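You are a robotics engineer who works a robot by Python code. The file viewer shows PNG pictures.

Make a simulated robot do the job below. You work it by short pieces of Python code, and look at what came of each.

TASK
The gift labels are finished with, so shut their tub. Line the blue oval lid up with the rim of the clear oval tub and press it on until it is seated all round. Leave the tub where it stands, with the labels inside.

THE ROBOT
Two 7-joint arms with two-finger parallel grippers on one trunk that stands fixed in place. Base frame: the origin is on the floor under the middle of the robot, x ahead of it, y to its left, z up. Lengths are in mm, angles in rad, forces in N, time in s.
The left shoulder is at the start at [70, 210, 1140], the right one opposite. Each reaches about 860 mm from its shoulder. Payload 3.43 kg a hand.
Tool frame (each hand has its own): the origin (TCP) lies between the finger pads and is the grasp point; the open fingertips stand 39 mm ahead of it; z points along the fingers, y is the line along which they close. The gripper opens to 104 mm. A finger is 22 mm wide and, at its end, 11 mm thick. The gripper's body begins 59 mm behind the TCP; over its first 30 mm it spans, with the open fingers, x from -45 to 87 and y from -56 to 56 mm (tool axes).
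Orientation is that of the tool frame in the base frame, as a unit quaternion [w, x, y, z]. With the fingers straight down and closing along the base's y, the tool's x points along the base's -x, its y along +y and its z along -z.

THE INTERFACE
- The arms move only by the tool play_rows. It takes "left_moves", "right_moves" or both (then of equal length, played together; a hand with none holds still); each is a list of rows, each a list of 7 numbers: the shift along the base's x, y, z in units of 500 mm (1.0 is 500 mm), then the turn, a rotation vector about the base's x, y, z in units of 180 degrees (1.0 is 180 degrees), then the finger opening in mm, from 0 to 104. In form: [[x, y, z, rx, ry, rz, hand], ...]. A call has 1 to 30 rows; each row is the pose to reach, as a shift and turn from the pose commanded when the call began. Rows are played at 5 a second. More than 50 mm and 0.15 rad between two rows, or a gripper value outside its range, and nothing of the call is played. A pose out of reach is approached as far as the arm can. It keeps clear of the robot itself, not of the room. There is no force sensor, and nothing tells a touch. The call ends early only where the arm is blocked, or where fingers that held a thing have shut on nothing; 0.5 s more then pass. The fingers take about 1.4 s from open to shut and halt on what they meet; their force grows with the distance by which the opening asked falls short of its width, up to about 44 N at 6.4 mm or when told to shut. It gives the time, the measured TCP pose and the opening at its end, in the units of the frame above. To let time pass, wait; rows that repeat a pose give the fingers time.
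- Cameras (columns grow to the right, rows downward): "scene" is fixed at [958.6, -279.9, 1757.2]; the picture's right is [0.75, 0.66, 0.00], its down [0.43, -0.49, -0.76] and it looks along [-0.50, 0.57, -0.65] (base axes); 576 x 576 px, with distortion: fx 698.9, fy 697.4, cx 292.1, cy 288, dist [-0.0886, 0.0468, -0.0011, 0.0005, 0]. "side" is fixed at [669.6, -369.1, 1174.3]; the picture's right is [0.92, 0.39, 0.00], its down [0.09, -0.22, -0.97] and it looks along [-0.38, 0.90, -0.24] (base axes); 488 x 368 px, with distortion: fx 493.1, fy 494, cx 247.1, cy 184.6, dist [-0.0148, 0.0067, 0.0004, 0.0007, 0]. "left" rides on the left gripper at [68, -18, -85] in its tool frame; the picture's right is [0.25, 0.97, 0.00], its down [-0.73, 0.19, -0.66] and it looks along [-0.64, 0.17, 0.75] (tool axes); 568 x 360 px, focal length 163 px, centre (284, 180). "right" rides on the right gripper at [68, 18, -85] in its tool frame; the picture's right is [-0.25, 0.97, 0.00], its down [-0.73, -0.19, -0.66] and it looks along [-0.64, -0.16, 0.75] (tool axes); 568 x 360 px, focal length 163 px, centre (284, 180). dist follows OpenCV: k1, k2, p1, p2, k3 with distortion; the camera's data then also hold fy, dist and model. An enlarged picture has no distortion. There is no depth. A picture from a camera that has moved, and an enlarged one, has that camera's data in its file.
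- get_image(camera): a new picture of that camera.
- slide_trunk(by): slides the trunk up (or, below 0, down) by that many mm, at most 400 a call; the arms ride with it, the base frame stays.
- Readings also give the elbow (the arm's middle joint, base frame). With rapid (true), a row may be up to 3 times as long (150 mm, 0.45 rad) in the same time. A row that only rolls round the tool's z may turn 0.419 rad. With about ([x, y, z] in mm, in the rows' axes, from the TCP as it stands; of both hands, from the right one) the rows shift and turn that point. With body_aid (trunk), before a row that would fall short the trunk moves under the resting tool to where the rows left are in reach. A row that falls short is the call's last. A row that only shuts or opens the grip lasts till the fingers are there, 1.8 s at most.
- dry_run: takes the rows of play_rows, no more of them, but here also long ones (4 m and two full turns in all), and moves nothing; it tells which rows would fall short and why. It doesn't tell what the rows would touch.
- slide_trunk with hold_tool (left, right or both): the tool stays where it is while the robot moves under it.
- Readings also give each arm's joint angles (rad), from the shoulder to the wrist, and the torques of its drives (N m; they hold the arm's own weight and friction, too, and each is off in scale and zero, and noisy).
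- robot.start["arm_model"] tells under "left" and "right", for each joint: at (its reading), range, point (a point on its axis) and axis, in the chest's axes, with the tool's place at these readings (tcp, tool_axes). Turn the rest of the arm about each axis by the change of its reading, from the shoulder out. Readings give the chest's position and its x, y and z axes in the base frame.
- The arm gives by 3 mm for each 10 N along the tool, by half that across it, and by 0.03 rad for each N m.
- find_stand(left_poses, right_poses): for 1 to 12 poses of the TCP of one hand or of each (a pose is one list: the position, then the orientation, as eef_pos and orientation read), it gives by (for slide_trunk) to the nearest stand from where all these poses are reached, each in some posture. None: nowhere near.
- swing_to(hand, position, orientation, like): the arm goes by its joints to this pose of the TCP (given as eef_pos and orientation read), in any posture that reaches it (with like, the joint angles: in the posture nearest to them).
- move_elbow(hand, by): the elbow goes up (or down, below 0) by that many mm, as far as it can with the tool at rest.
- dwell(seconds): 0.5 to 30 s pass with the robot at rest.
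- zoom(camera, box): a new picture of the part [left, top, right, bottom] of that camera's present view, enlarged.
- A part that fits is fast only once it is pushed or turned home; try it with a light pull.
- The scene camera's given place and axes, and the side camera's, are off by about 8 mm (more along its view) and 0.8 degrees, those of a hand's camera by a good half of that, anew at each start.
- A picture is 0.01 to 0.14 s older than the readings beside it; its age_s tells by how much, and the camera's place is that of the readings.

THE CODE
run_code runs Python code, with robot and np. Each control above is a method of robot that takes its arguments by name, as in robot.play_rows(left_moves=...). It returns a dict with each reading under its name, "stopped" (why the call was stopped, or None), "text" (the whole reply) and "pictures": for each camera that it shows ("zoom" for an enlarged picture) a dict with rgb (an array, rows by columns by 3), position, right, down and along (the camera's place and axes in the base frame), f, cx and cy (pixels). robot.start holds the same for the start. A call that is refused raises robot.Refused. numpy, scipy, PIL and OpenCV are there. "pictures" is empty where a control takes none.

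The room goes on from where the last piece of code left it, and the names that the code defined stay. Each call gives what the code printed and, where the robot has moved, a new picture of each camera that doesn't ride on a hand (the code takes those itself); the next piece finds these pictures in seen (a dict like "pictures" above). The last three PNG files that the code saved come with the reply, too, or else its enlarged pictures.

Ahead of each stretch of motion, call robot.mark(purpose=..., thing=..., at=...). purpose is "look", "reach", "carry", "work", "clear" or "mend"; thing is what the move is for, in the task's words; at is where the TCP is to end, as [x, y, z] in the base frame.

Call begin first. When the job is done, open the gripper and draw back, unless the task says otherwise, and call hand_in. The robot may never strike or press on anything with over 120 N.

Request:
begin()

```text
The code runs in /workdir/runs/start0.
time_s: 0.0
left_eef_pos: [383.7, 475.7, 1052.1]
left_orientation: [0.0, -0.001, 1.0, -0.001]
left_width: 103.9
left_joint angles: [-0.19, 2.271, 0.117, 1.866, -1.218, 0.611, 2.091]
left_joint torques: [9.15, 15.1, 5.96, -4.24, 0.12, -0.01, -0.21]
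left_elbow: [143.0, 476.6, 1361.5]
right_eef_pos: [376.6, 26.5, 1022.1]
right_orientation: [-0.001, 0.0, 1.0, -0.001]
right_width: 104.1
right_joint angles: [2.342, 0.049, -1.904, 2.032, -0.951, 0.56, -2.683]
right_joint torques: [12.49, 3.76, 5.76, -5.8, -0.09, 0.08, 0.06]
right_elbow: [332.9, -197.8, 1382.5]
trunk travel left (down, up): [-634.0, 306.0]
chest position: [3.8, 2.7, 1139.9]
chest axes: [[1.0, 0.0, -0.003], [0.0, 1.0, -0.0021], [0.003, 0.0021, 1.0]]
at 0 s; pictures: scene, side
```

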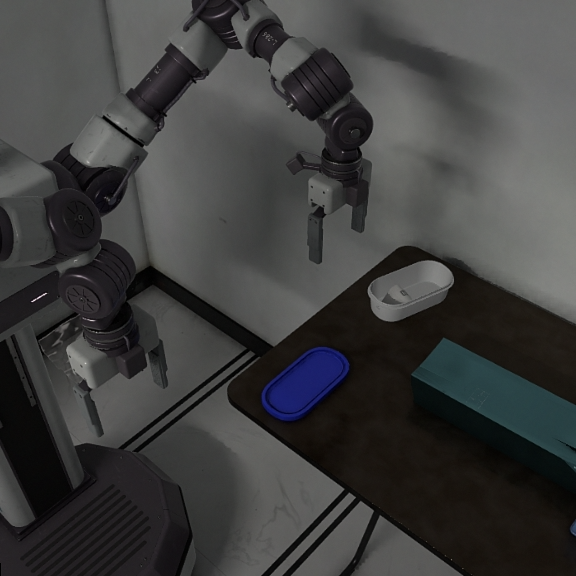

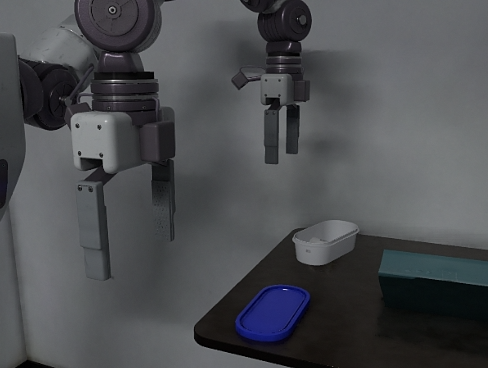

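```python
from PIL import Image
import cv2, json
print(robot.start.keys())
for k,v in robot.start['pictures'].items():
    print(k,{a:b for a,b in v.items() if a!='rgb'})
print(robot.start['arm_model'])
z1=robot.zoom(camera='scene',box=[355,235,470,350])['pictures']['zoom']
z2=robot.zoom(camera='scene',box=[248,325,363,440])['pictures']['zoom']
for z in (z1,z2): print({a:b for a,b in z.items() if a!='rgb'}, z['rgb'].shape)
```

```text
dict_keys(['stopped', 'text', 'time_s', 'left_eef_pos', 'left_orientation', 'left_width', 'left_joint angles', 'left_joint torques', 'left_elbow', 'right_eef_pos', 'right_orientation', 'right_width', 'right_joint angles', 'right_joint torques', 'right_elbow', 'trunk travel left (down, up)', 'chest position', 'chest axes', 'pictures', 'arm_model'])
scene {'position': array([ 958.6, -279.9, 1757.2]), 'right': array([0.7497, 0.6618, 0.    ]), 'down': array([ 0.4299, -0.4869, -0.7603]), 'along': array([-0.5032,  0.57  , -0.6495]), 'f': 698.9, 'cx': 292.1, 'cy': 288.0, 'fy': 697.4, 'dist': array([-0.0886,  0.0468, -0.0011,  0.0005,  0.    ]), 'model': 'radial', 'age_s': 0.036}
right {'position': array([ 310.8,   44.3, 1107.5]), 'right': array([ 2.509e-01,  9.680e-01, -3.000e-04]), 'down': array([ 0.7298, -0.189 ,  0.657 ]), 'along': array([ 0.636 , -0.1651, -0.7539]), 'f': 162.7, 'cx': 284.0, 'cy': 180.0, 'age_s': 0.024}
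left {'position': array([ 317.2,  456.6, 1136.9]), 'right': array([-2.530e-01,  9.675e-01, -8.000e-04]), 'down': array([0.7289, 0.1912, 0.6573]), 'along': array([ 0.6361,  0.1657, -0.7536]), 'f': 162.7, 'cx': 284.0, 'cy': 180.0, 'age_s': 0.04}
side {'position': array([ 669.6, -369.1, 1174.3]), 'right': array([0.9215, 0.3884, 0.    ]), 'down': array([ 0.0919, -0.2181, -0.9716]), 'along': array([-0.3774,  0.8953, -0.2367]), 'f': 493.1, 'cx': 247.1, 'cy': 184.6, 'fy': 494.0, 'dist': array([-0.0148,  0.0067,  0.0004,  0.0007,  0.    ]), 'model': 'radial', 'age_s': 0.024}
{'left': {'at': [-0.19076, 2.27067, 0.11694, 1.86646, -1.21911, 0.61139, 2.09108], 'range': [[-1.15192, 2.96706], [-0.40143, 2.56563], [-2.56563, 2.56563], [0.03491, 2.51327], [-1.46608, 1.46608], [-2.00713, 2.00713], [-3.00197, 3.00197]], 'point': [[66.5, 136.5, 0.7], [66.5, 207.2, 0.9], [79.4, 288.5, 68.5], [139.3, 476.1, 223.2], [355.6, 431.9, 178.6], [377.5, 469.8, 116.8], [377.8, 470.0, 61.8]], 'axis': [[0.0, -1.0, -0.0021], [0.9824, 0.0004, -0.1867], [-0.1203, -0.7636, -0.6344], [-0.0272, 0.6413, -0.7668], [-0.4042, -0.7086, -0.5783], [-0.8677, 0.4971, -0.0028], [-0.005, -0.0032, 1.0]], 'slides': [False, False, False, False, False, False, False], 'tcp': [378.5, 470.5, -82.7], 'tool_axes': [[-1.0, 0.0, -0.005], [0.0, 1.0, 0.0032], [0.005, 0.0032, -1.0]]}, 'right': {'at': [2.34293, 0.04817, -1.90503, 2.03104, -0.95051, 0.56043, -2.68187], 'range': [[-1.15192, 2.96706], [-0.40143, 2.56563], [-2.56563, 2.56563], [0.03491, 2.51327], [-1.46608, 1.46608], [-2.00713, 2.00713], [-3.00197, 3.00197]], 'point': [[66.5, -141.2, 0.2], [66.5, -211.9, 0.0], [142.6, -217.1, 74.5], [327.9, -200.9, 242.1], [332.4, 4.1, 149.1], [368.9, 22.2, 85.2], [369.2, 22.4, 30.2]], 'axis': [[0.0, -1.0, -0.0021], [0.6998, 0.0015, -0.7143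], [0.7135, -0.0496, 0.6989], [-0.6498, 0.3262, 0.6865], [0.7557, 0.3748, 0.5371], [-0.4445, 0.8958, 0.0003], [0.0058, 0.0032, -1.0]], 'slides': [False, False, False, False, False, False, False], 'tcp': [370.0, 22.8, -114.3], 'tool_axes': [[-1.0, -0.0008, -0.0058], [-0.0008, 1.0, 0.0032], [0.0058, 0.0032, -1.0]]}}
{'position': array([ 958.6, -279.9, 1757.2]), 'right': array([0.7497, 0.6618, 0.    ]), 'down': array([ 0.4299, -0.4869, -0.7603]), 'along': array([-0.5032,  0.57  , -0.6495]), 'f': 3468.5, 'cx': -312.5, 'cy': 264.9, 'age_s': 0.036} (576, 576, 3)
{'position': array([ 958.6, -279.9, 1757.2]), 'right': array([0.7497, 0.6618, 0.    ]), 'down': array([ 0.4299, -0.4869, -0.7603]), 'along': array([-0.5032,  0.57  , -0.6495]), 'f': 3468.5, 'cx': 221.1, 'cy': -184.3, 'age_s': 0.036} (576, 576, 3)
at 0 s; pictures: 002_zoom.png, 003_zoom.png
```

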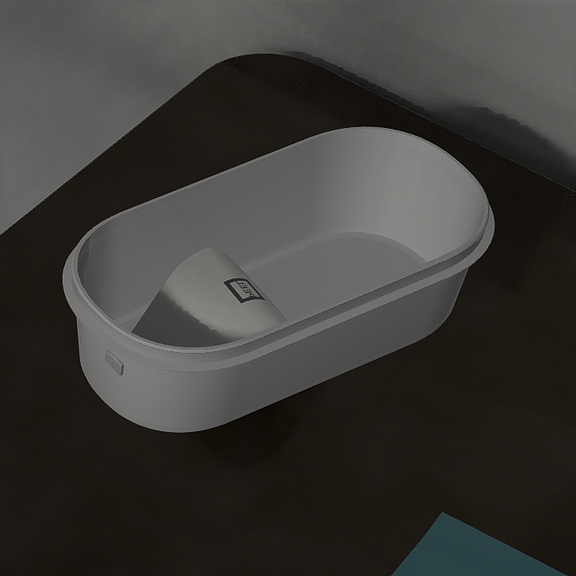

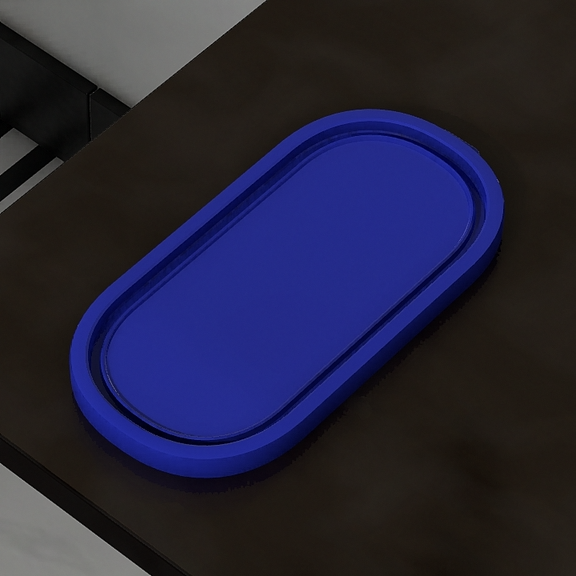

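```python
z3=robot.zoom(camera='side',box=[283,200,368,285])['pictures']['zoom']
z4=robot.zoom(camera='side',box=[228,268,318,358])['pictures']['zoom']
for z in (z3,z4): print({a:b for a,b in z.items() if a!='rgb'}, z['rgb'].shape)
```

```text
{'position': array([ 669.6, -369.1, 1174.3]), 'right': array([0.9215, 0.3884, 0.    ]), 'down': array([ 0.0919, -0.2181, -0.9716]), 'along': array([-0.3774,  0.8953, -0.2367]), 'f': 2161.6, 'cx': -99.9, 'cy': -67.4, 'age_s': 0.024} (372, 488, 3)
{'position': array([ 669.6, -369.1, 1174.3]), 'right': array([0.9215, 0.3884, 0.    ]), 'down': array([ 0.0919, -0.2181, -0.9716]), 'along': array([-0.3774,  0.8953, -0.2367]), 'f': 2037.7, 'cx': 137.0, 'cy': -344.0, 'age_s': 0.024} (372, 488, 3)
at 0 s; pictures: 004_zoom.png, 005_zoom.png
```

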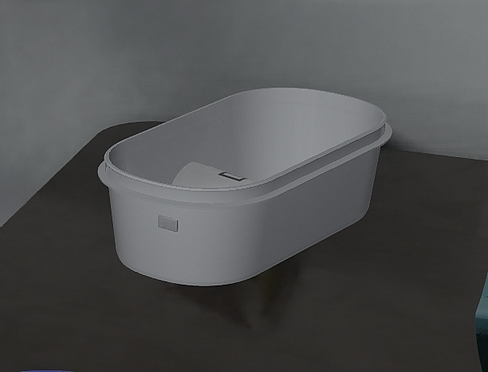

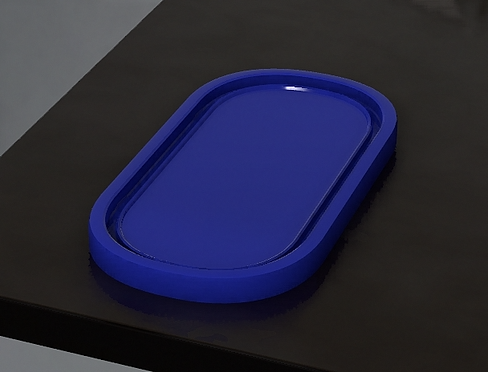

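```python
def save(rgb,name,gamma=0.6,scale=1):
    a=(np.clip(rgb/255.,0,1)**gamma*255).astype(np.uint8)
    if scale!=1: a=cv2.resize(a,None,fx=scale,fy=scale,interpolation=cv2.INTER_CUBIC)
    Image.fromarray(a).save(name)
L0=robot.get_image(camera='left')['pictures']['left']
R0=robot.get_image(camera='right')['pictures']['right']
save(L0['rgb'],'L0.png',0.7,2); save(R0['rgb'],'R0.png',0.7,2)
z5=robot.zoom(camera='scene',box=[258,336,354,432])['pictures']['zoom']
save(z5['rgb'],'z5.png',0.6,2)
```

```text
at 0 s; pictures: L0.png, R0.png, z5.png
```

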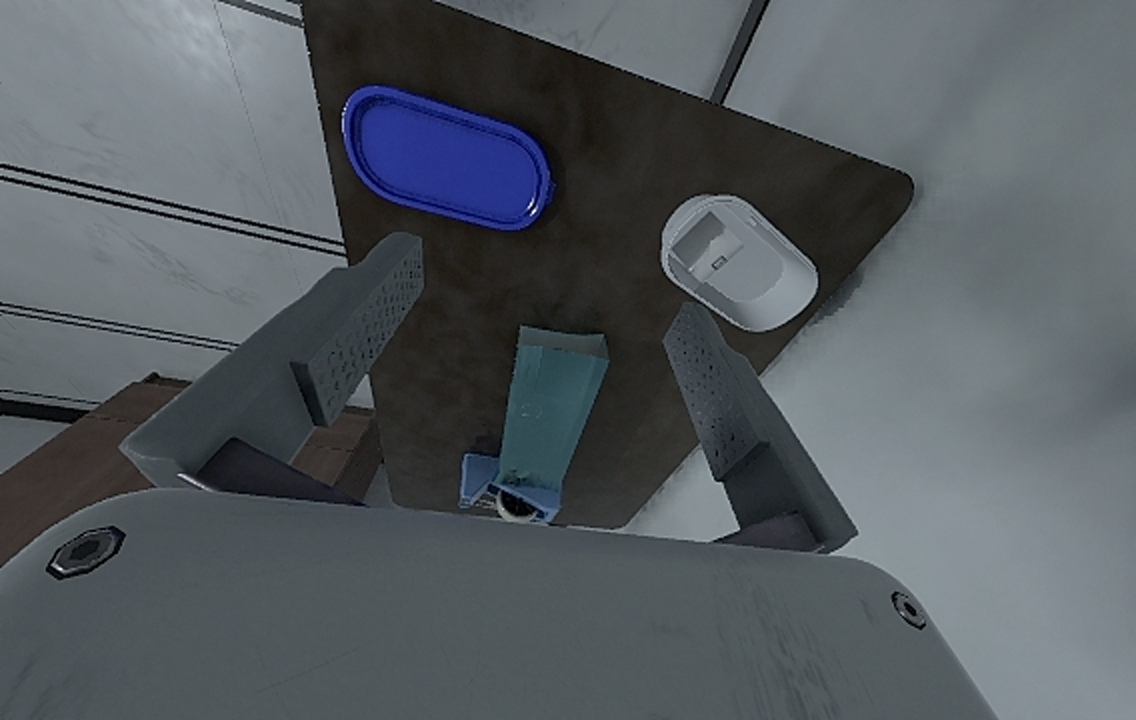

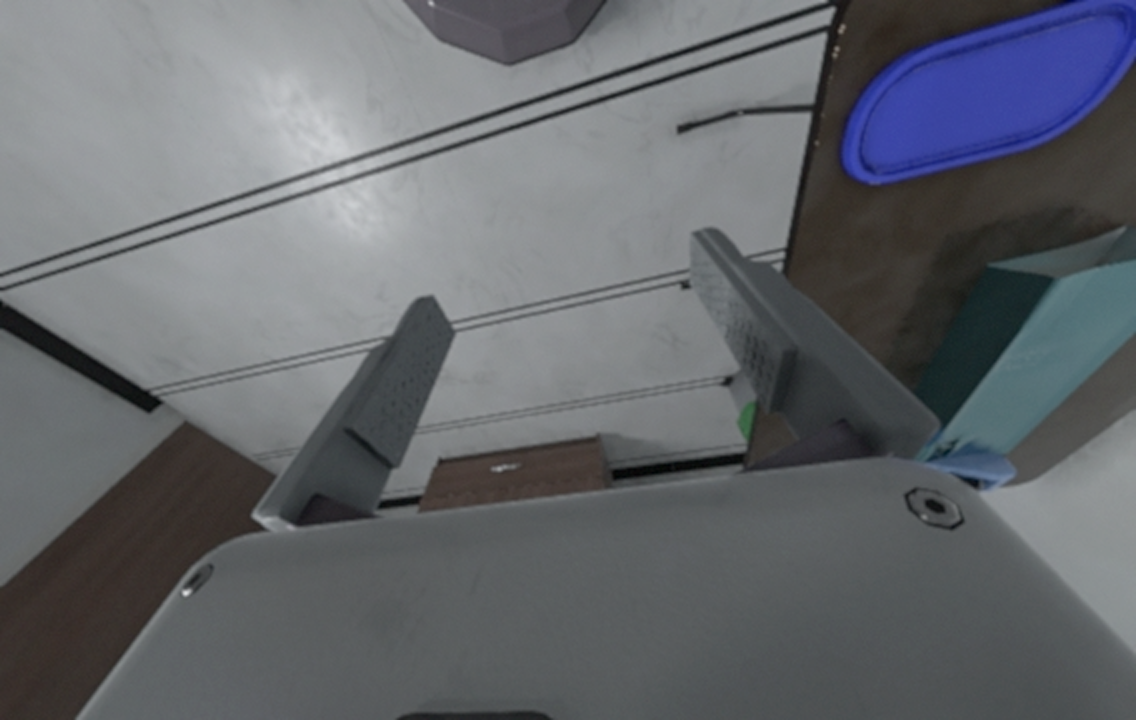

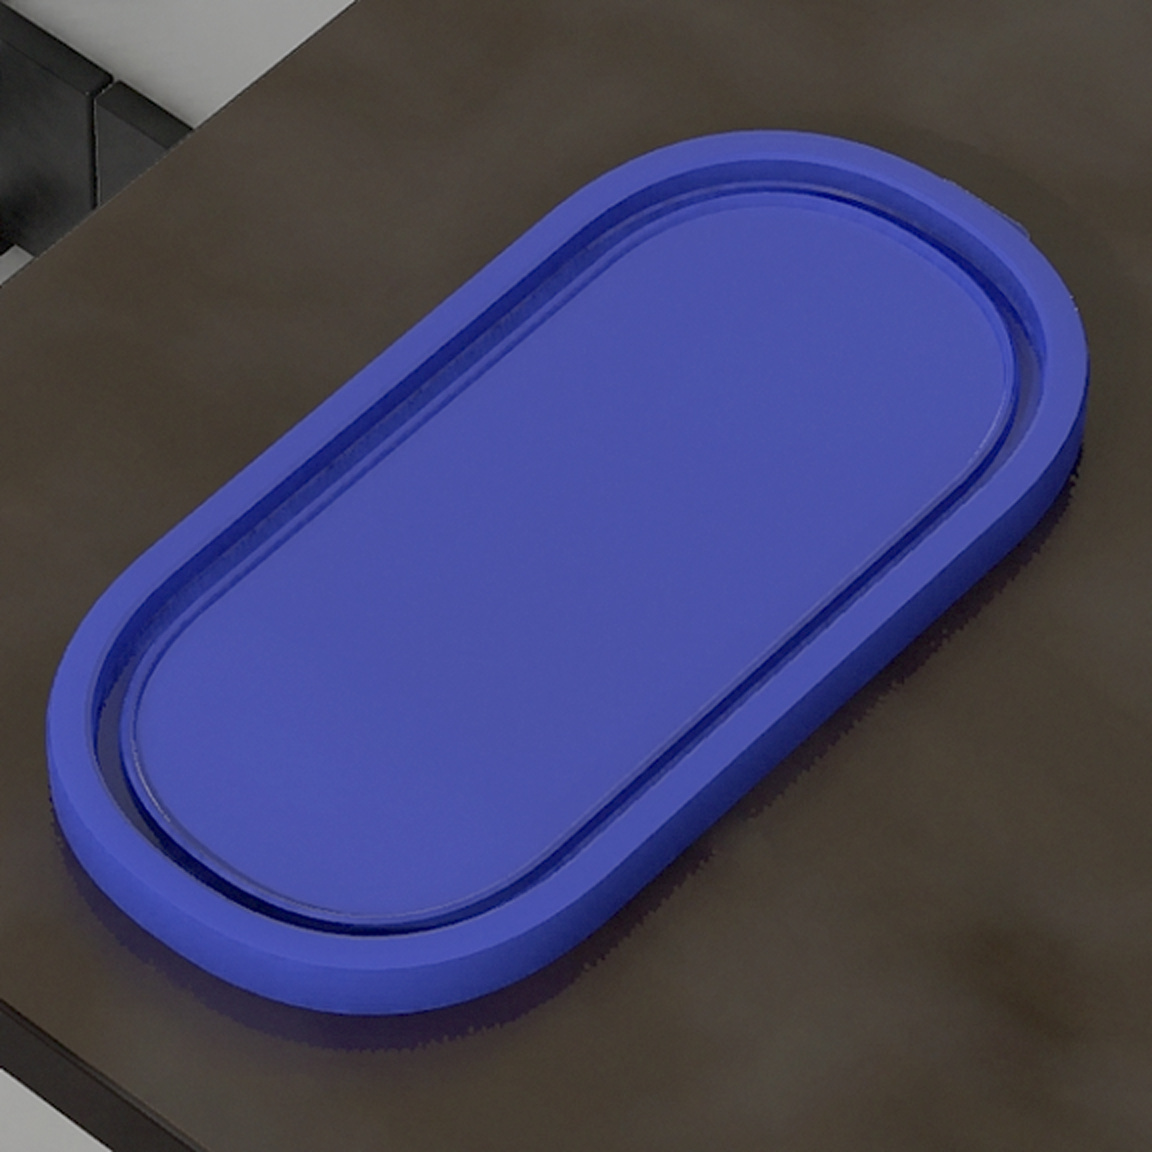

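```python
zl1=robot.zoom(camera='left',box=[160,35,290,122])['pictures']['zoom']
zl2=robot.zoom(camera='left',box=[305,88,435,174])['pictures']['zoom']
zr1=robot.zoom(camera='right',box=[410,0,568,100])['pictures']['zoom']
for z in (zl1,zl2,zr1): print({a:b for a,b in z.items() if a!='rgb'}, z['rgb'].shape)
save(zl1['rgb'],'a.png',0.7,2);save(zl2['rgb'],'b.png',0.8,2);save(zr1['rgb'],'c.png',0.7,2)
```

```text
{'position': array([ 317.2,  456.6, 1136.9]), 'right': array([-2.530e-01,  9.675e-01, -8.000e-04]), 'down': array([0.7289, 0.1912, 0.6573]), 'along': array([ 0.6361,  0.1657, -0.7536]), 'f': 673.3, 'cx': 528.1, 'cy': 600.0, 'age_s': 0.04} (360, 568, 3)
{'position': array([ 317.2,  456.6, 1136.9]), 'right': array([-2.530e-01,  9.675e-01, -8.000e-04]), 'down': array([0.7289, 0.1912, 0.6573]), 'along': array([ 0.6361,  0.1657, -0.7536]), 'f': 681.1, 'cx': -76.0, 'cy': 385.1, 'age_s': 0.04} (360, 568, 3)
{'position': array([ 310.8,   44.3, 1107.5]), 'right': array([ 2.509e-01,  9.680e-01, -3.000e-04]), 'down': array([ 0.7298, -0.189 ,  0.657 ]), 'along': array([ 0.636 , -0.1651, -0.7539]), 'f': 585.0, 'cx': -453.0, 'cy': 647.1, 'age_s': 0.024} (360, 568, 3)
at 0 s; pictures: a.png, b.png, c.png
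```

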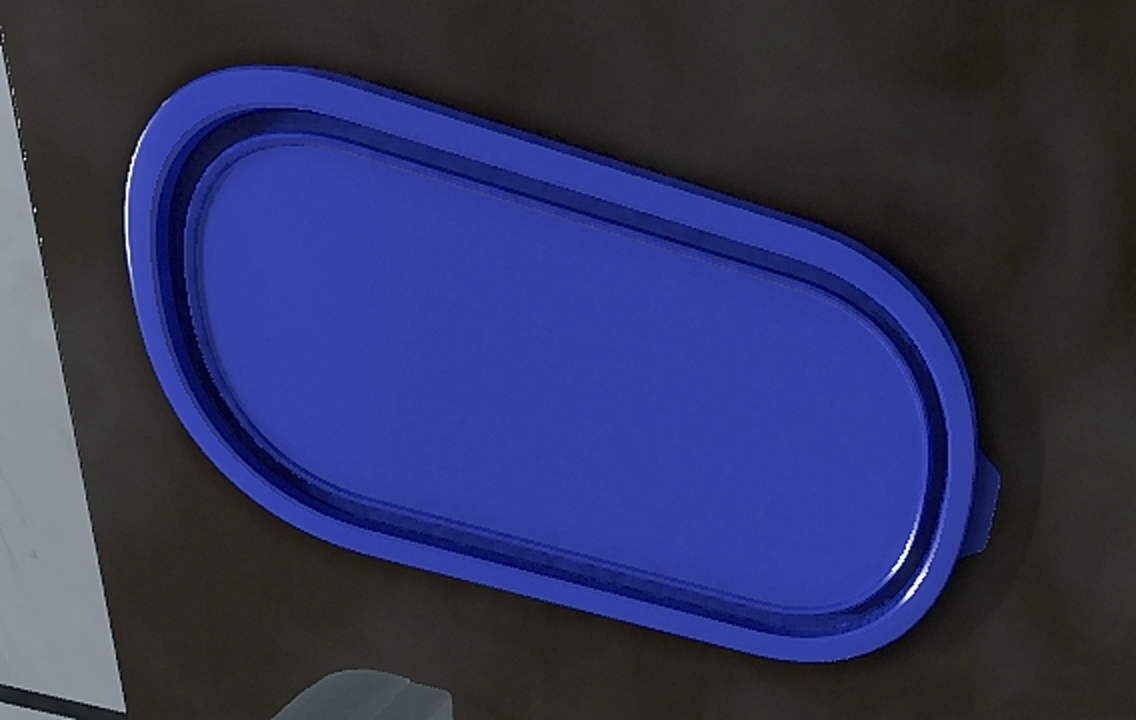

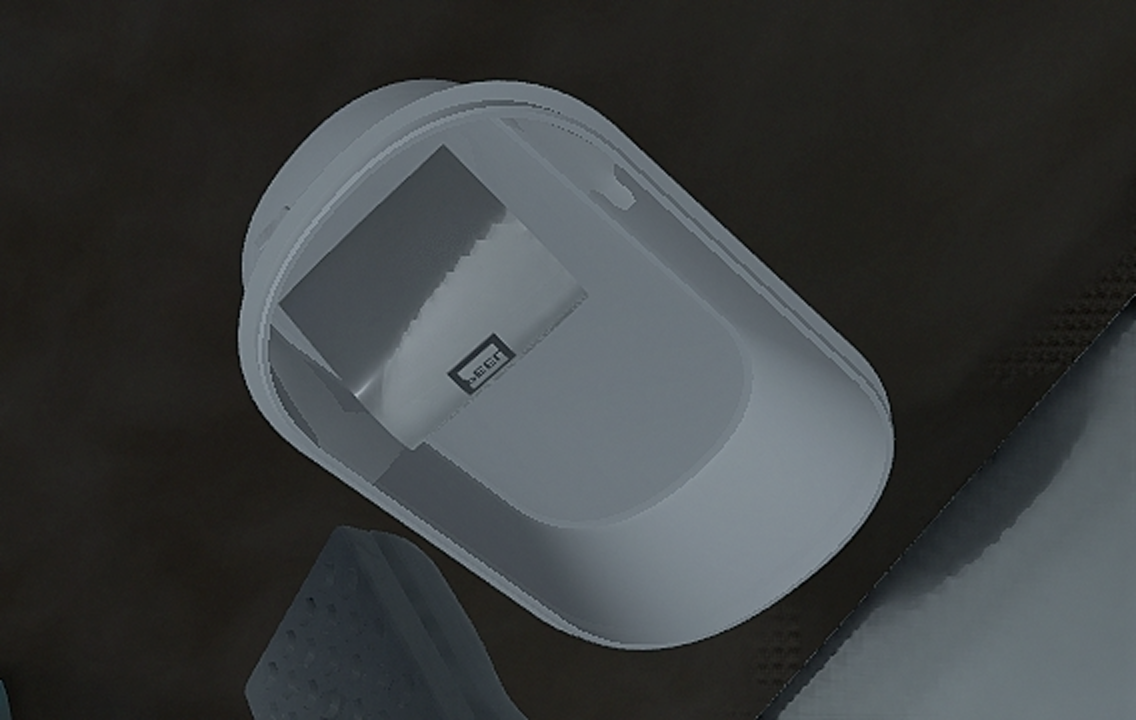

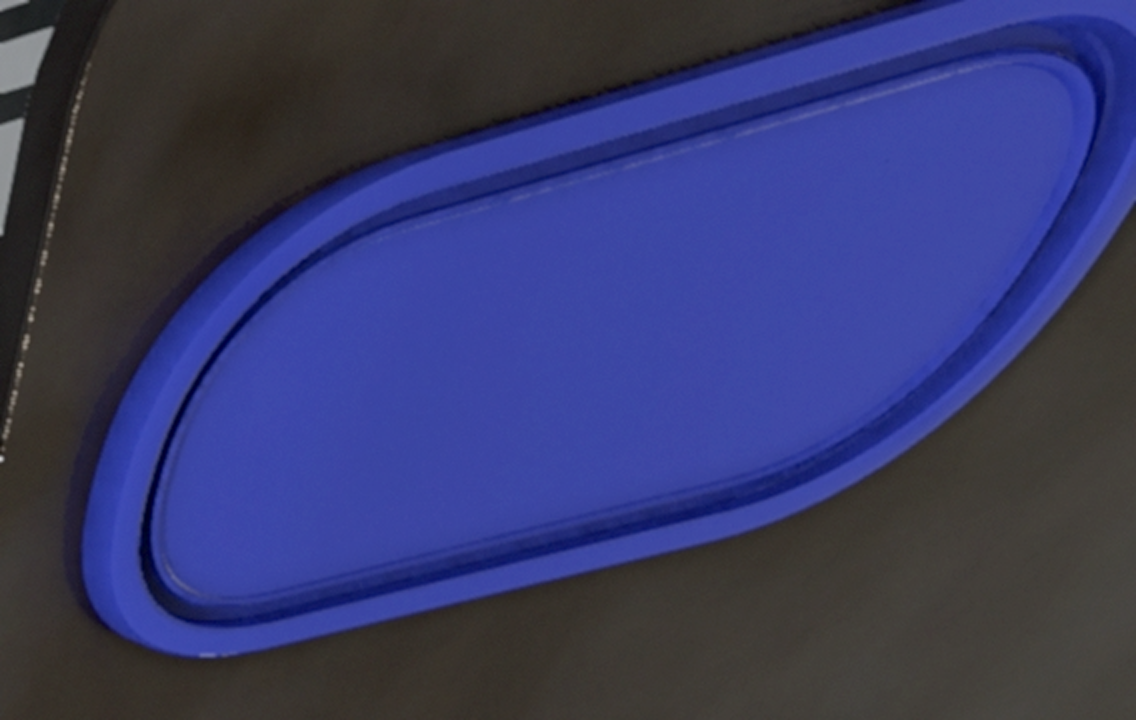

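```python
from scipy.optimize import least_squares
from scipy.spatial.transform import Rotation as Rot
from scipy import ndimage as ndi
def ray(c,u,v):
    d=c['along']+c['right']*(u-c['cx'])/c['f']+c['down']*(v-c['cy'])/c['f']
    return c['position'],d/np.linalg.norm(d)
def tri(obs):
    A=np.zeros((3,3));b=np.zeros(3)
    for c,u,v in obs:
        p,d=ray(c,u,v);M=np.eye(3)-np.outer(d,d);A+=M;b+=M@p
    X=np.linalg.solve(A,b)
    return X.round(1),[round(np.linalg.norm(np.cross(X-ray(c,u,v)[0],ray(c,u,v)[1])),1) for c,u,v in obs]
def onz(c,u,v,z):
    p,d=ray(c,u,v);return p+d*(z-p[2])/d[2]
print('lid',tri([(z2,288,283),(z4,253,165),(zl1,555/2,365/2)]))
print('tub',tri([(z1,283,238),(z3,252,136),(zl2,605/2,390/2)]))
print('label',tri([(z1,241,290),(z3,233,177),(zl2,481/2,364/2)]))
def bluemask(rgb):
    a=rgb.astype(float)
    return a[...,2]-0.5*(a[...,0]+a[...,1])
for z in (z5,z4,zl1,zr1):
    m=bluemask(z['rgb']);print(np.percentile(m,[5,25,50,75,95]))
```

```text
lid (array([406.6, 370.3, 779.2]), [np.float64(18.6), np.float64(15.1), np.float64(10.6)])
tub (array([418.8, 696.9, 812.7]), [np.float64(22.4), np.float64(11.1), np.float64(12.9)])
label (array([420.1, 664.8, 804.3]), [np.float64(23.6), np.float64(14.1), np.float64(11.7)])
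[-9.  -7.5 -1.5 92.  96.5]
[-5.5 -4.  -2.  65.5 89. ]
[ -5.   -3.5   7.5 107.  110. ]
[ -7.   -5.5  62.5  99.  104.5]
at 0 s; pictures: none, as the robot has not moved
```

```python
def contour_sub(val,thr,seed,step=3,blur=0.7):
    v=ndi.gaussian_filter(val.astype(float),blur)
    m=v>thr
    lab,n=ndi.label(m); m=ndi.binary_fill_holes(lab==lab[seed[1],seed[0]])
    cs,_=cv2.findContours(m.astype(np.uint8),cv2.RETR_EXTERNAL,cv2.CHAIN_APPROX_NONE)
    c=max(cs,key=len)[:,0,:].astype(float)
    cs_=ndi.gaussian_filter1d(c,3,axis=0,mode='wrap')
    t=np.roll(cs_,-2,0)-np.roll(cs_,2,0);t/=np.linalg.norm(t,axis=1)[:,None]+1e-9
    nrm=np.c_[t[:,1],-t[:,0]]
    out=[]
    H,W=val.shape
    s=np.arange(-3,3.01,0.1)
    for p,n_ in list(zip(cs_,nrm))[::step]:
        if p[0]<5 or p[1]<5 or p[0]>W-6 or p[1]>H-6: continue
        q=p[None]+s[:,None]*n_[None]
        pr=ndi.map_coordinates(v,[q[:,1],q[:,0]],order=3)
        g=np.abs(np.gradient(pr));i=np.argmax(g)
        if 2<i<len(s)-3: out.append(q[i])
    return np.array(out)
zt1=robot.zoom(camera='scene',box=[362,243,458,339])['pictures']['zoom']
lidobs={'scene':(z5,contour_sub(bluemask(z5['rgb']),25,(288,288))),
 'side':(z4,contour_sub(bluemask(z4['rgb']),22,(250,170))),
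 'left':(zl1,contour_sub(bluemask(zl1['rgb']),35,(280,180))),
 'right':(zr1,contour_sub(bluemask(zr1['rgb']),35,(280,180)))}
gray=lambda z:z['rgb'].astype(float).mean(2)
tubobs={'scene':(zt1,contour_sub(gray(zt1),48,(288,230))),
 'left':(zl2,contour_sub(gray(zl2),65,(300,220)))}
def show(z,pts,name,sc=2,extra=None,gamma=0.7):
    a=(np.clip(z['rgb']/255.,0,1)**gamma*255).astype(np.uint8)
    a=cv2.resize(a,None,fx=sc,fy=sc,interpolation=cv2.INTER_CUBIC).copy()
    for p in pts: cv2.circle(a,(int(round((p[0]+.5)*sc-.5)),int(round((p[1]+.5)*sc-.5))),1,(255,0,0),-1)
    if extra is not None:
        for e,col in extra:
            cv2.polylines(a,[np.round(((e+.5)*sc-.5)*8).astype(np.int32)],True,col,1,cv2.LINE_AA,3)
    if name: Image.fromarray(a).save(name)
    return a
def mosaic(ims,name,cols=2):
    h=max(i.shape[0] for i in ims);w=max(i.shape[1] for i in ims)
    rows=(len(ims)+cols-1)//cols
    M=np.zeros((h*rows,w*cols,3),np.uint8)
    for k,i in enumerate(ims): M[(k//cols)*h:(k//cols)*h+i.shape[0],(k%cols)*w:(k%cols)*w+i.shape[1]]=i
    Image.fromarray(M).save(name)
mosaic([show(z,p,None,1) for z,p in lidobs.values()],'a.png')
mosaic([show(z,p,None,1) for z,p in tubobs.values()],'b.png')
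save(z3['rgb'],'c.png',0.7,3)
```

```text
at 0 s; pictures: a.png, b.png, c.png
```

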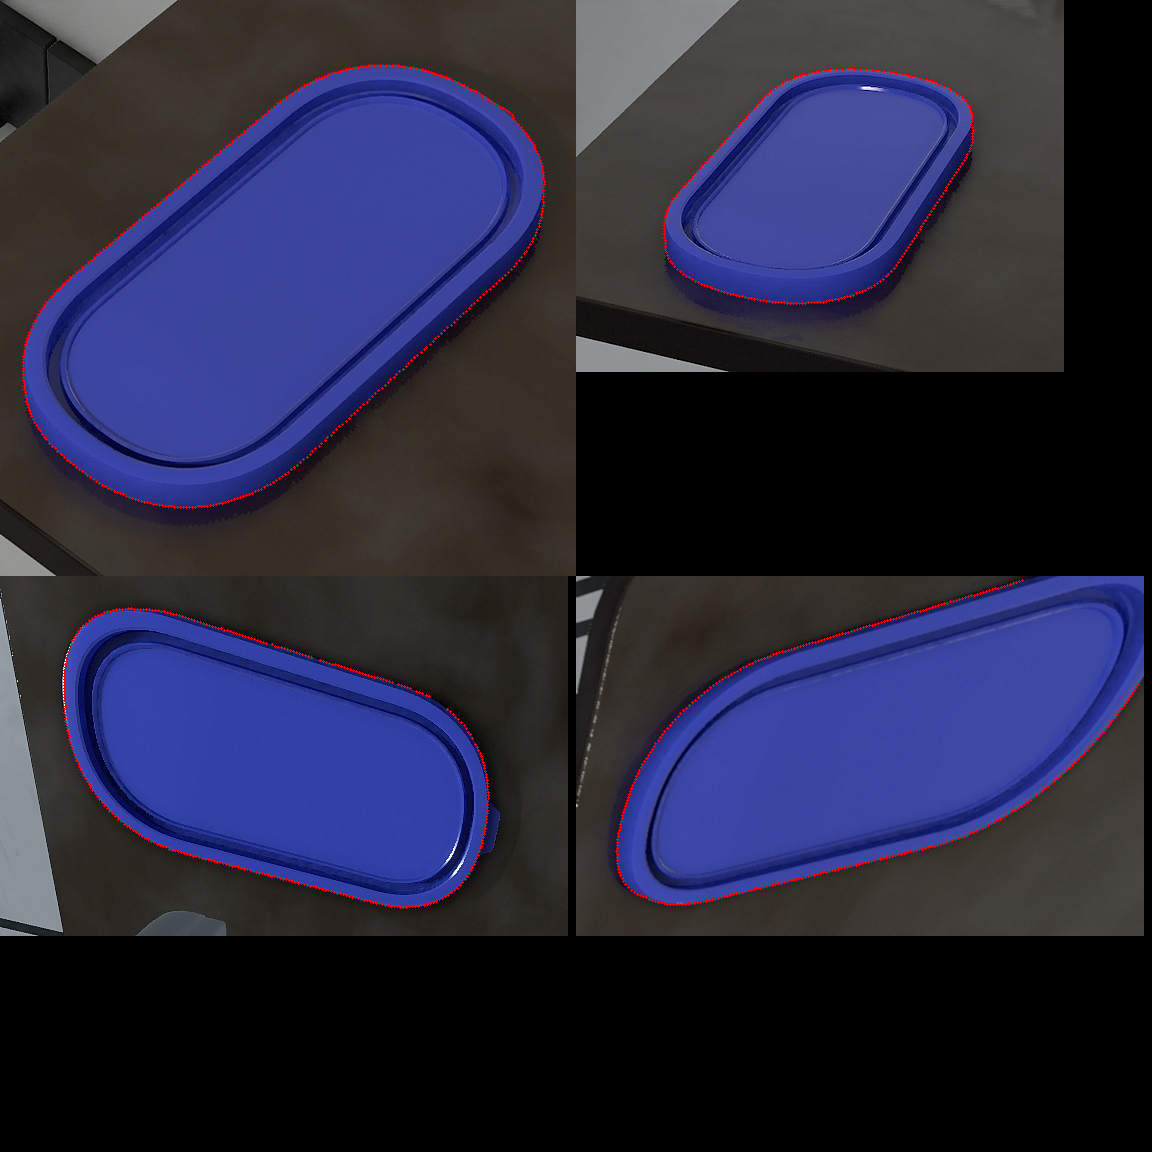

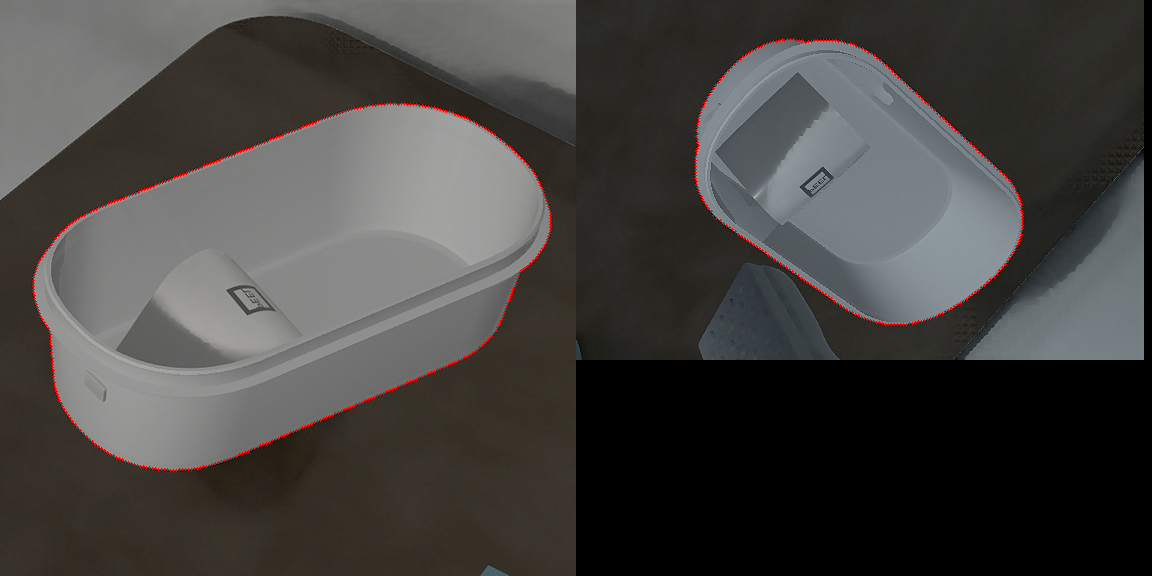

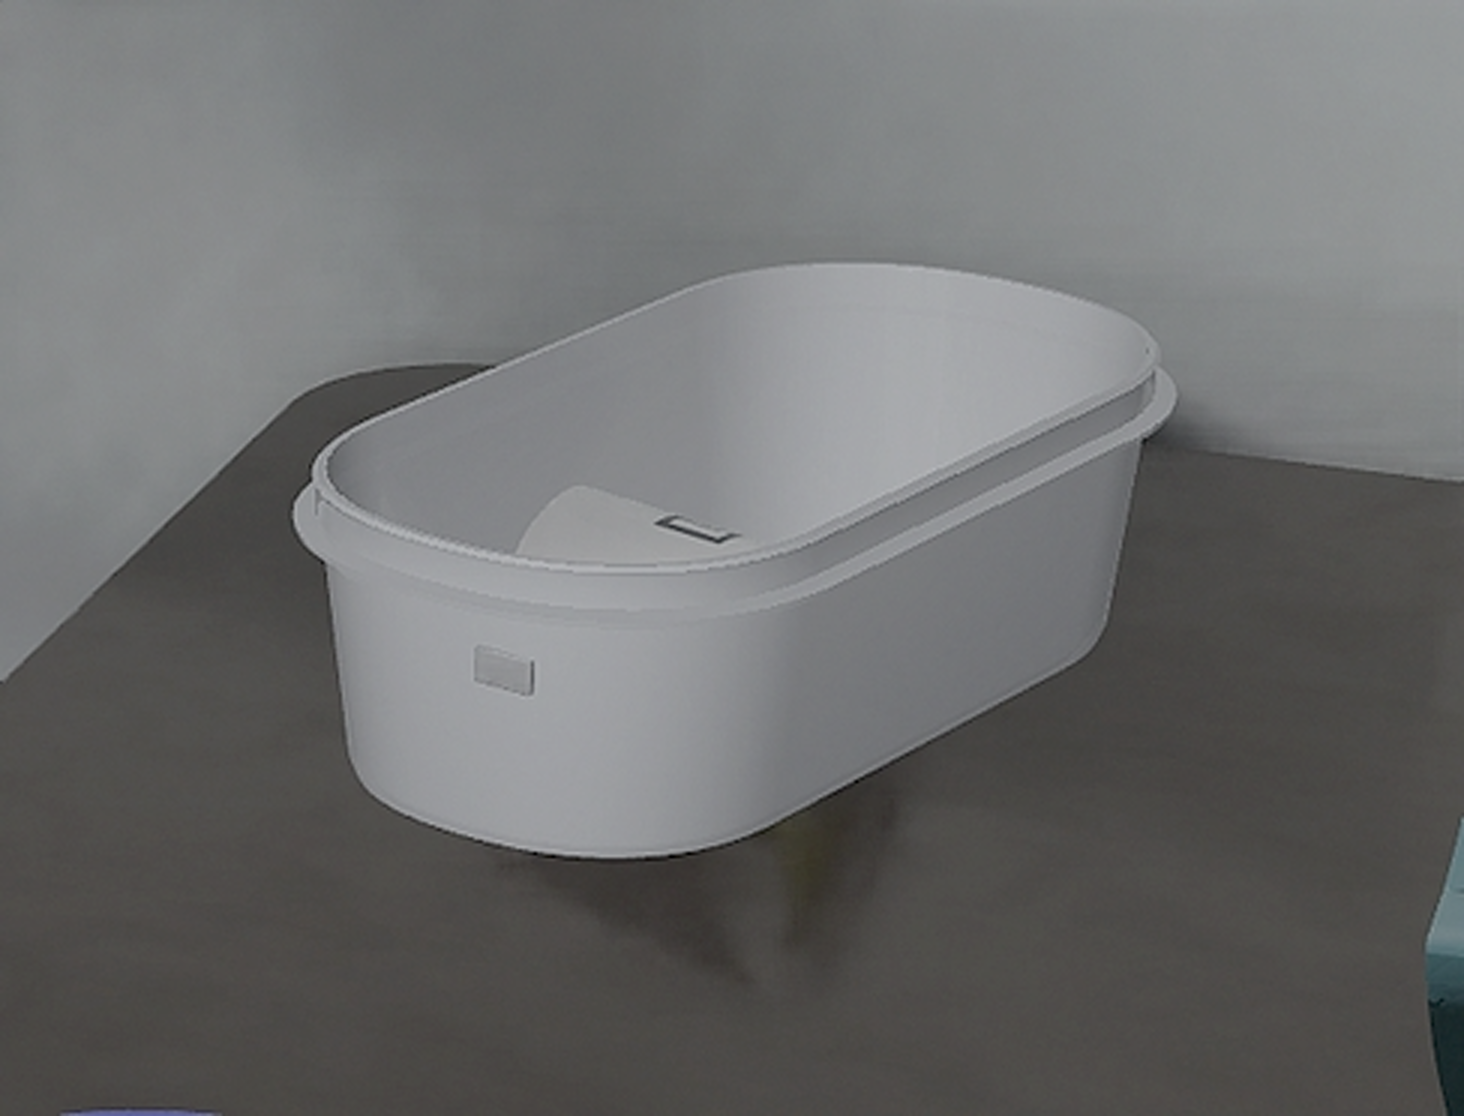

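```python
sp=np.array([(340,435),(400,409),(500,365),(600,323),(700,283),(780,266),(850,262),(950,269),(1050,289),(1120,315),(1155,343),(1177,398),(1160,429),(293,513),(305,548),(1140,450),(1120,550),(1105,625),(1090,655),(1000,706),(900,760),(780,824),(700,850),(620,858),(520,850),(430,827),(370,795),(348,750),(335,640)],float)
sp=(sp+.5)/3-.5
tubobs['side']=(z3,sp)
CAMS=['scene','side','left','right']
def camfix(c,e):
    # e: 3 shift (camera axes), 3 rot (camera axes)
    Rm=np.c_[c['right'],c['down'],c['along']]
    U,_,Vt=np.linalg.svd(Rm);Rm=U@Vt
    p=c['position']+Rm@e[:3];R2=Rm@Rot.from_rotvec(e[3:]).as_matrix()
    return dict(c,position=p,right=R2[:,0],down=R2[:,1],along=R2[:,2])
def rays(c,pts):
    d=c['along'][None]+c['right'][None]*((pts[:,0:1]+.5-c['cx'])/c['f'])+c['down'][None]*((pts[:,1:2]+.5-c['cy'])/c['f'])
    return c['position'],d
def proj(c,X):
    D=np.atleast_2d(X)-c['position'];z=D@c['along']
    return np.c_[D@c['right']/z*c['f']+c['cx']-.5,D@c['down']/z*c['f']+c['cy']-.5]
def sdf(xy,L,W,r):
    q=np.abs(xy)-np.array([L/2-r,W/2-r])
    return np.linalg.norm(np.maximum(q,0),axis=-1)+np.minimum(q.max(-1),0)-r
def outline(L,W,r,off=0,n=40):
    P=[]
    for k,(sx,sy) in enumerate([(1,1),(-1,1),(-1,-1),(1,-1)]):
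        a=np.linspace(0,np.pi/2,n)+k*np.pi/2
        P.append(np.c_[sx*(L/2-r)+(r+off)*np.cos(a),sy*(W/2-r)+(r+off)*np.sin(a)])
    return np.vstack(P)
def Rz(a): return Rot.from_rotvec([0,0,a]).as_matrix()
def silres(c,pts,o,Rm,shape,rings):
    # pixel-scale residual of silhouette of rings [(z,off)]
    def f(pts):
        p,d=rays(c,pts);p=(p-o)@Rm;d=d@Rm
        return np.min([sdf((p+d*((z-p[2])/d[:,2:3]))[:,:2],*shape)-off for z,off in rings],axis=0)
    r0=f(pts);g=np.hypot(f(pts+[.3,0])-r0,f(pts+[0,.3])-r0)/.3
    return r0/np.maximum(g,1e-3)
names=['zt','lx','ly','la','lL','lW','lr','lh','lb','tx','ty','ta','tL','tW','tr','th','fd','fo','bo']
x0=np.array([770,406,370,1.6,190,95,45,12,0,419,697,1.3,180,88,42,55,8,4,-5],float)
def unpack(x):
    P=dict(zip(names,x));E={k:x[len(names)+6*i:len(names)+6*i+6] for i,k in enumerate(CAMS)};return P,E
def lidrings(P): return [(0,P['lb']),(P['lh'],0)]
def tubrings(P): return [(P['th'],0),(P['th']-P['fd'],P['fo'])]+[(s*(P['th']-P['fd']),P['bo']*(1-s)-1*s) for s in np.linspace(0,1,8)]
SIG={'scene':[5,5,9,.009,.009,.009],'side':[5,5,9,.009,.009,.009],'left':[3,3,4,.005,.005,.005],'right':[3,3,4,.005,.005,.005]}
def res(x,det=False):
    P,E=unpack(x);R=[];D={}
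    for k,(z,p) in lidobs.items():
        r=silres(camfix(z,E[k]),p,np.array([P['lx'],P['ly'],P['zt']]),Rz(P['la']),(P['lL'],P['lW'],P['lr']),lidrings(P));D['lid'+k]=r;R.append(r*np.sqrt(30/len(p))/0.6)
    for k,(z,p) in tubobs.items():
        r=silres(camfix(z,E[k]),p,np.array([P['tx'],P['ty'],P['zt']]),Rz(P['ta']),(P['tL'],P['tW'],P['tr']),tubrings(P));D['tub'+k]=r;R.append(r*np.sqrt(30/len(p))/0.6)
    for k in CAMS: R.append(E[k]/SIG[k])
    return D if det else np.concatenate(R)
xs=np.r_[[1,1,1,.01,1,1,1,1,1,1,1,.01,1,1,1,1,1,1,1],np.tile([1,1,1,.002,.002,.002],4)]
s=least_squares(res,np.r_[x0,np.zeros(24)],x_scale=xs)
P,E=unpack(s.x);sd=np.sqrt(np.diag(np.linalg.inv(s.jac.T@s.jac)))
for n,v,e in zip(names,s.x,sd): print(n,round(v,3),'+-',round(e,3))
for k in CAMS: print(k,E[k].round(4))
print({k:round(float(np.sqrt(np.mean(v**2))),2) for k,v in res(s.x,True).items()})
```

```text
Traceback (most recent call last):
  File "code7", line 52, in <module>
    P,E=unpack(s.x);sd=np.sqrt(np.diag(np.linalg.inv(s.jac.T@s.jac)))
                                       ~~~~~~~~~~~~~^^^^^^^^^^^^^^^
numpy.linalg.LinAlgError: Singular matrix
at 0 s; pictures: none, as the robot has not moved
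```

```python
def res2(x,w):
    return np.r_[res(x),(x[:len(names)]-x0)/np.array([100,100,100,1,30,30,w*3,w,w,100,100,1,30,30,w*3,w*3,w,w,w])]
x=np.r_[x0,np.zeros(24)]
for w in (0.01,0.1,1,5):
    s=least_squares(res2,x,x_scale=xs,args=(w,));x=s.x
P,E=unpack(s.x);sd=np.sqrt(np.diag(np.linalg.inv(s.jac.T@s.jac)))
for n,v,e in zip(names,s.x,sd): print(n,round(v,3),'+-',round(e,3))
for k in CAMS: print(k,E[k].round(4))
print({k:round(float(np.sqrt(np.mean(v**2))),2) for k,v in res(s.x,True).items()})
```

```text
zt 763.969 +- 3.2
lx 410.424 +- 2.317
ly 365.707 +- 2.255
la 1.57 +- 0.003
lL 190.417 +- 1.179
lW 94.552 +- 0.591
lr 43.294 +- 0.355
lh 9.297 +- 0.178
lb 0.228 +- 0.108
tx 423.833 +- 2.739
ty 679.831 +- 3.589
ta 1.243 +- 0.003
tL 184.988 +- 1.228
tW 89.452 +- 0.655
tr 40.697 +- 0.457
th 51.953 +- 0.382
fd 8.341 +- 0.274
fo 3.611 +- 0.188
bo -6.89 +- 0.234
scene [-4.2849e+00  2.2690e+00  2.3822e+00 -1.9700e-02 -3.9000e-03  2.8000e-03]
side [-2.4080e+00 -1.2864e+00 -4.2276e+00  7.0000e-03  2.4000e-03  3.4000e-03]
left [ 1.8281e+00 -8.2590e-01  2.3703e+00  1.4000e-03  2.4000e-03  8.0000e-04]
right [ 5.6220e-01  2.4744e+00 -3.7800e-01 -1.6000e-03  1.3000e-03 -4.0000e-03]
{'lidscene': 0.55, 'lidside': 0.43, 'lidleft': 0.56, 'lidright': 0.31, 'tubscene': 0.54, 'tubleft': 0.37, 'tubside': 0.55}
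at 0 s; pictures: none, as the robot has not moved
```

```python
xfit0=x.copy()
f1=robot.zoom(camera='side',box=[242,108,324,170])['pictures']['zoom']
f2=robot.zoom(camera='scene',box=[288,178,384,274])['pictures']['zoom']
f3=robot.zoom(camera='left',box=[100,110,270,218])['pictures']['zoom']
f4=robot.zoom(camera='left',box=[280,142,450,250])['pictures']['zoom']
mosaic([show(z,[],None,2) for z in (f1,)],'a.png',1)
mosaic([show(z,[],None,2) for z in (f2,)],'b.png',1)
mosaic([show(z,[],None,2) for z in (f3,f4)],'c.png',1)
p0=np.array(robot.start['left_eef_pos'])
for sg,a1,a2 in ((1,90,71.2),(-1,-90,-108.8)):
    rows=[]
    for pos,a in (([410,366,860],a1),([410,366,804],a1),([410,380,890],a1),([424,680,890],a2),([424,680,830],a2)):
        rows.append(list((np.array(pos)-p0)/500)+[0,0,a/180,104])
    print(sg,robot.dry_run(left_moves=rows)['text'])
c=camfix(zt1,E['scene'])
print([onz(c,u,v,P['zt']).round() for u,v in ((350,33),(570,143),(10,192),(200,40))])
c=camfix(z1,E['scene']); print(tri([(c,442,512),(camfix(L0,E['left']),608/2,361/2)]))
```

```text
1 left hand would fall short: row 1, 2, 3, 4 (row 1: joint 5, 7 at its end (1 is at the shoulder); short by 121.0 mm and 0.855 rad; another posture of the arm reaches the last pose; with body_aid the robot looks for a place from which the rows are in reach)
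-1 every row is in reach
[array([344., 843., 764.]), array([442., 842., 764.]), array([303., 683., 764.]), array([303., 802., 764.])]
(array([564.2, 575.6, 828.3]), [np.float64(0.0), np.float64(0.0)])
at 0 s; pictures: scene, side, a.png, b.png, c.png
```

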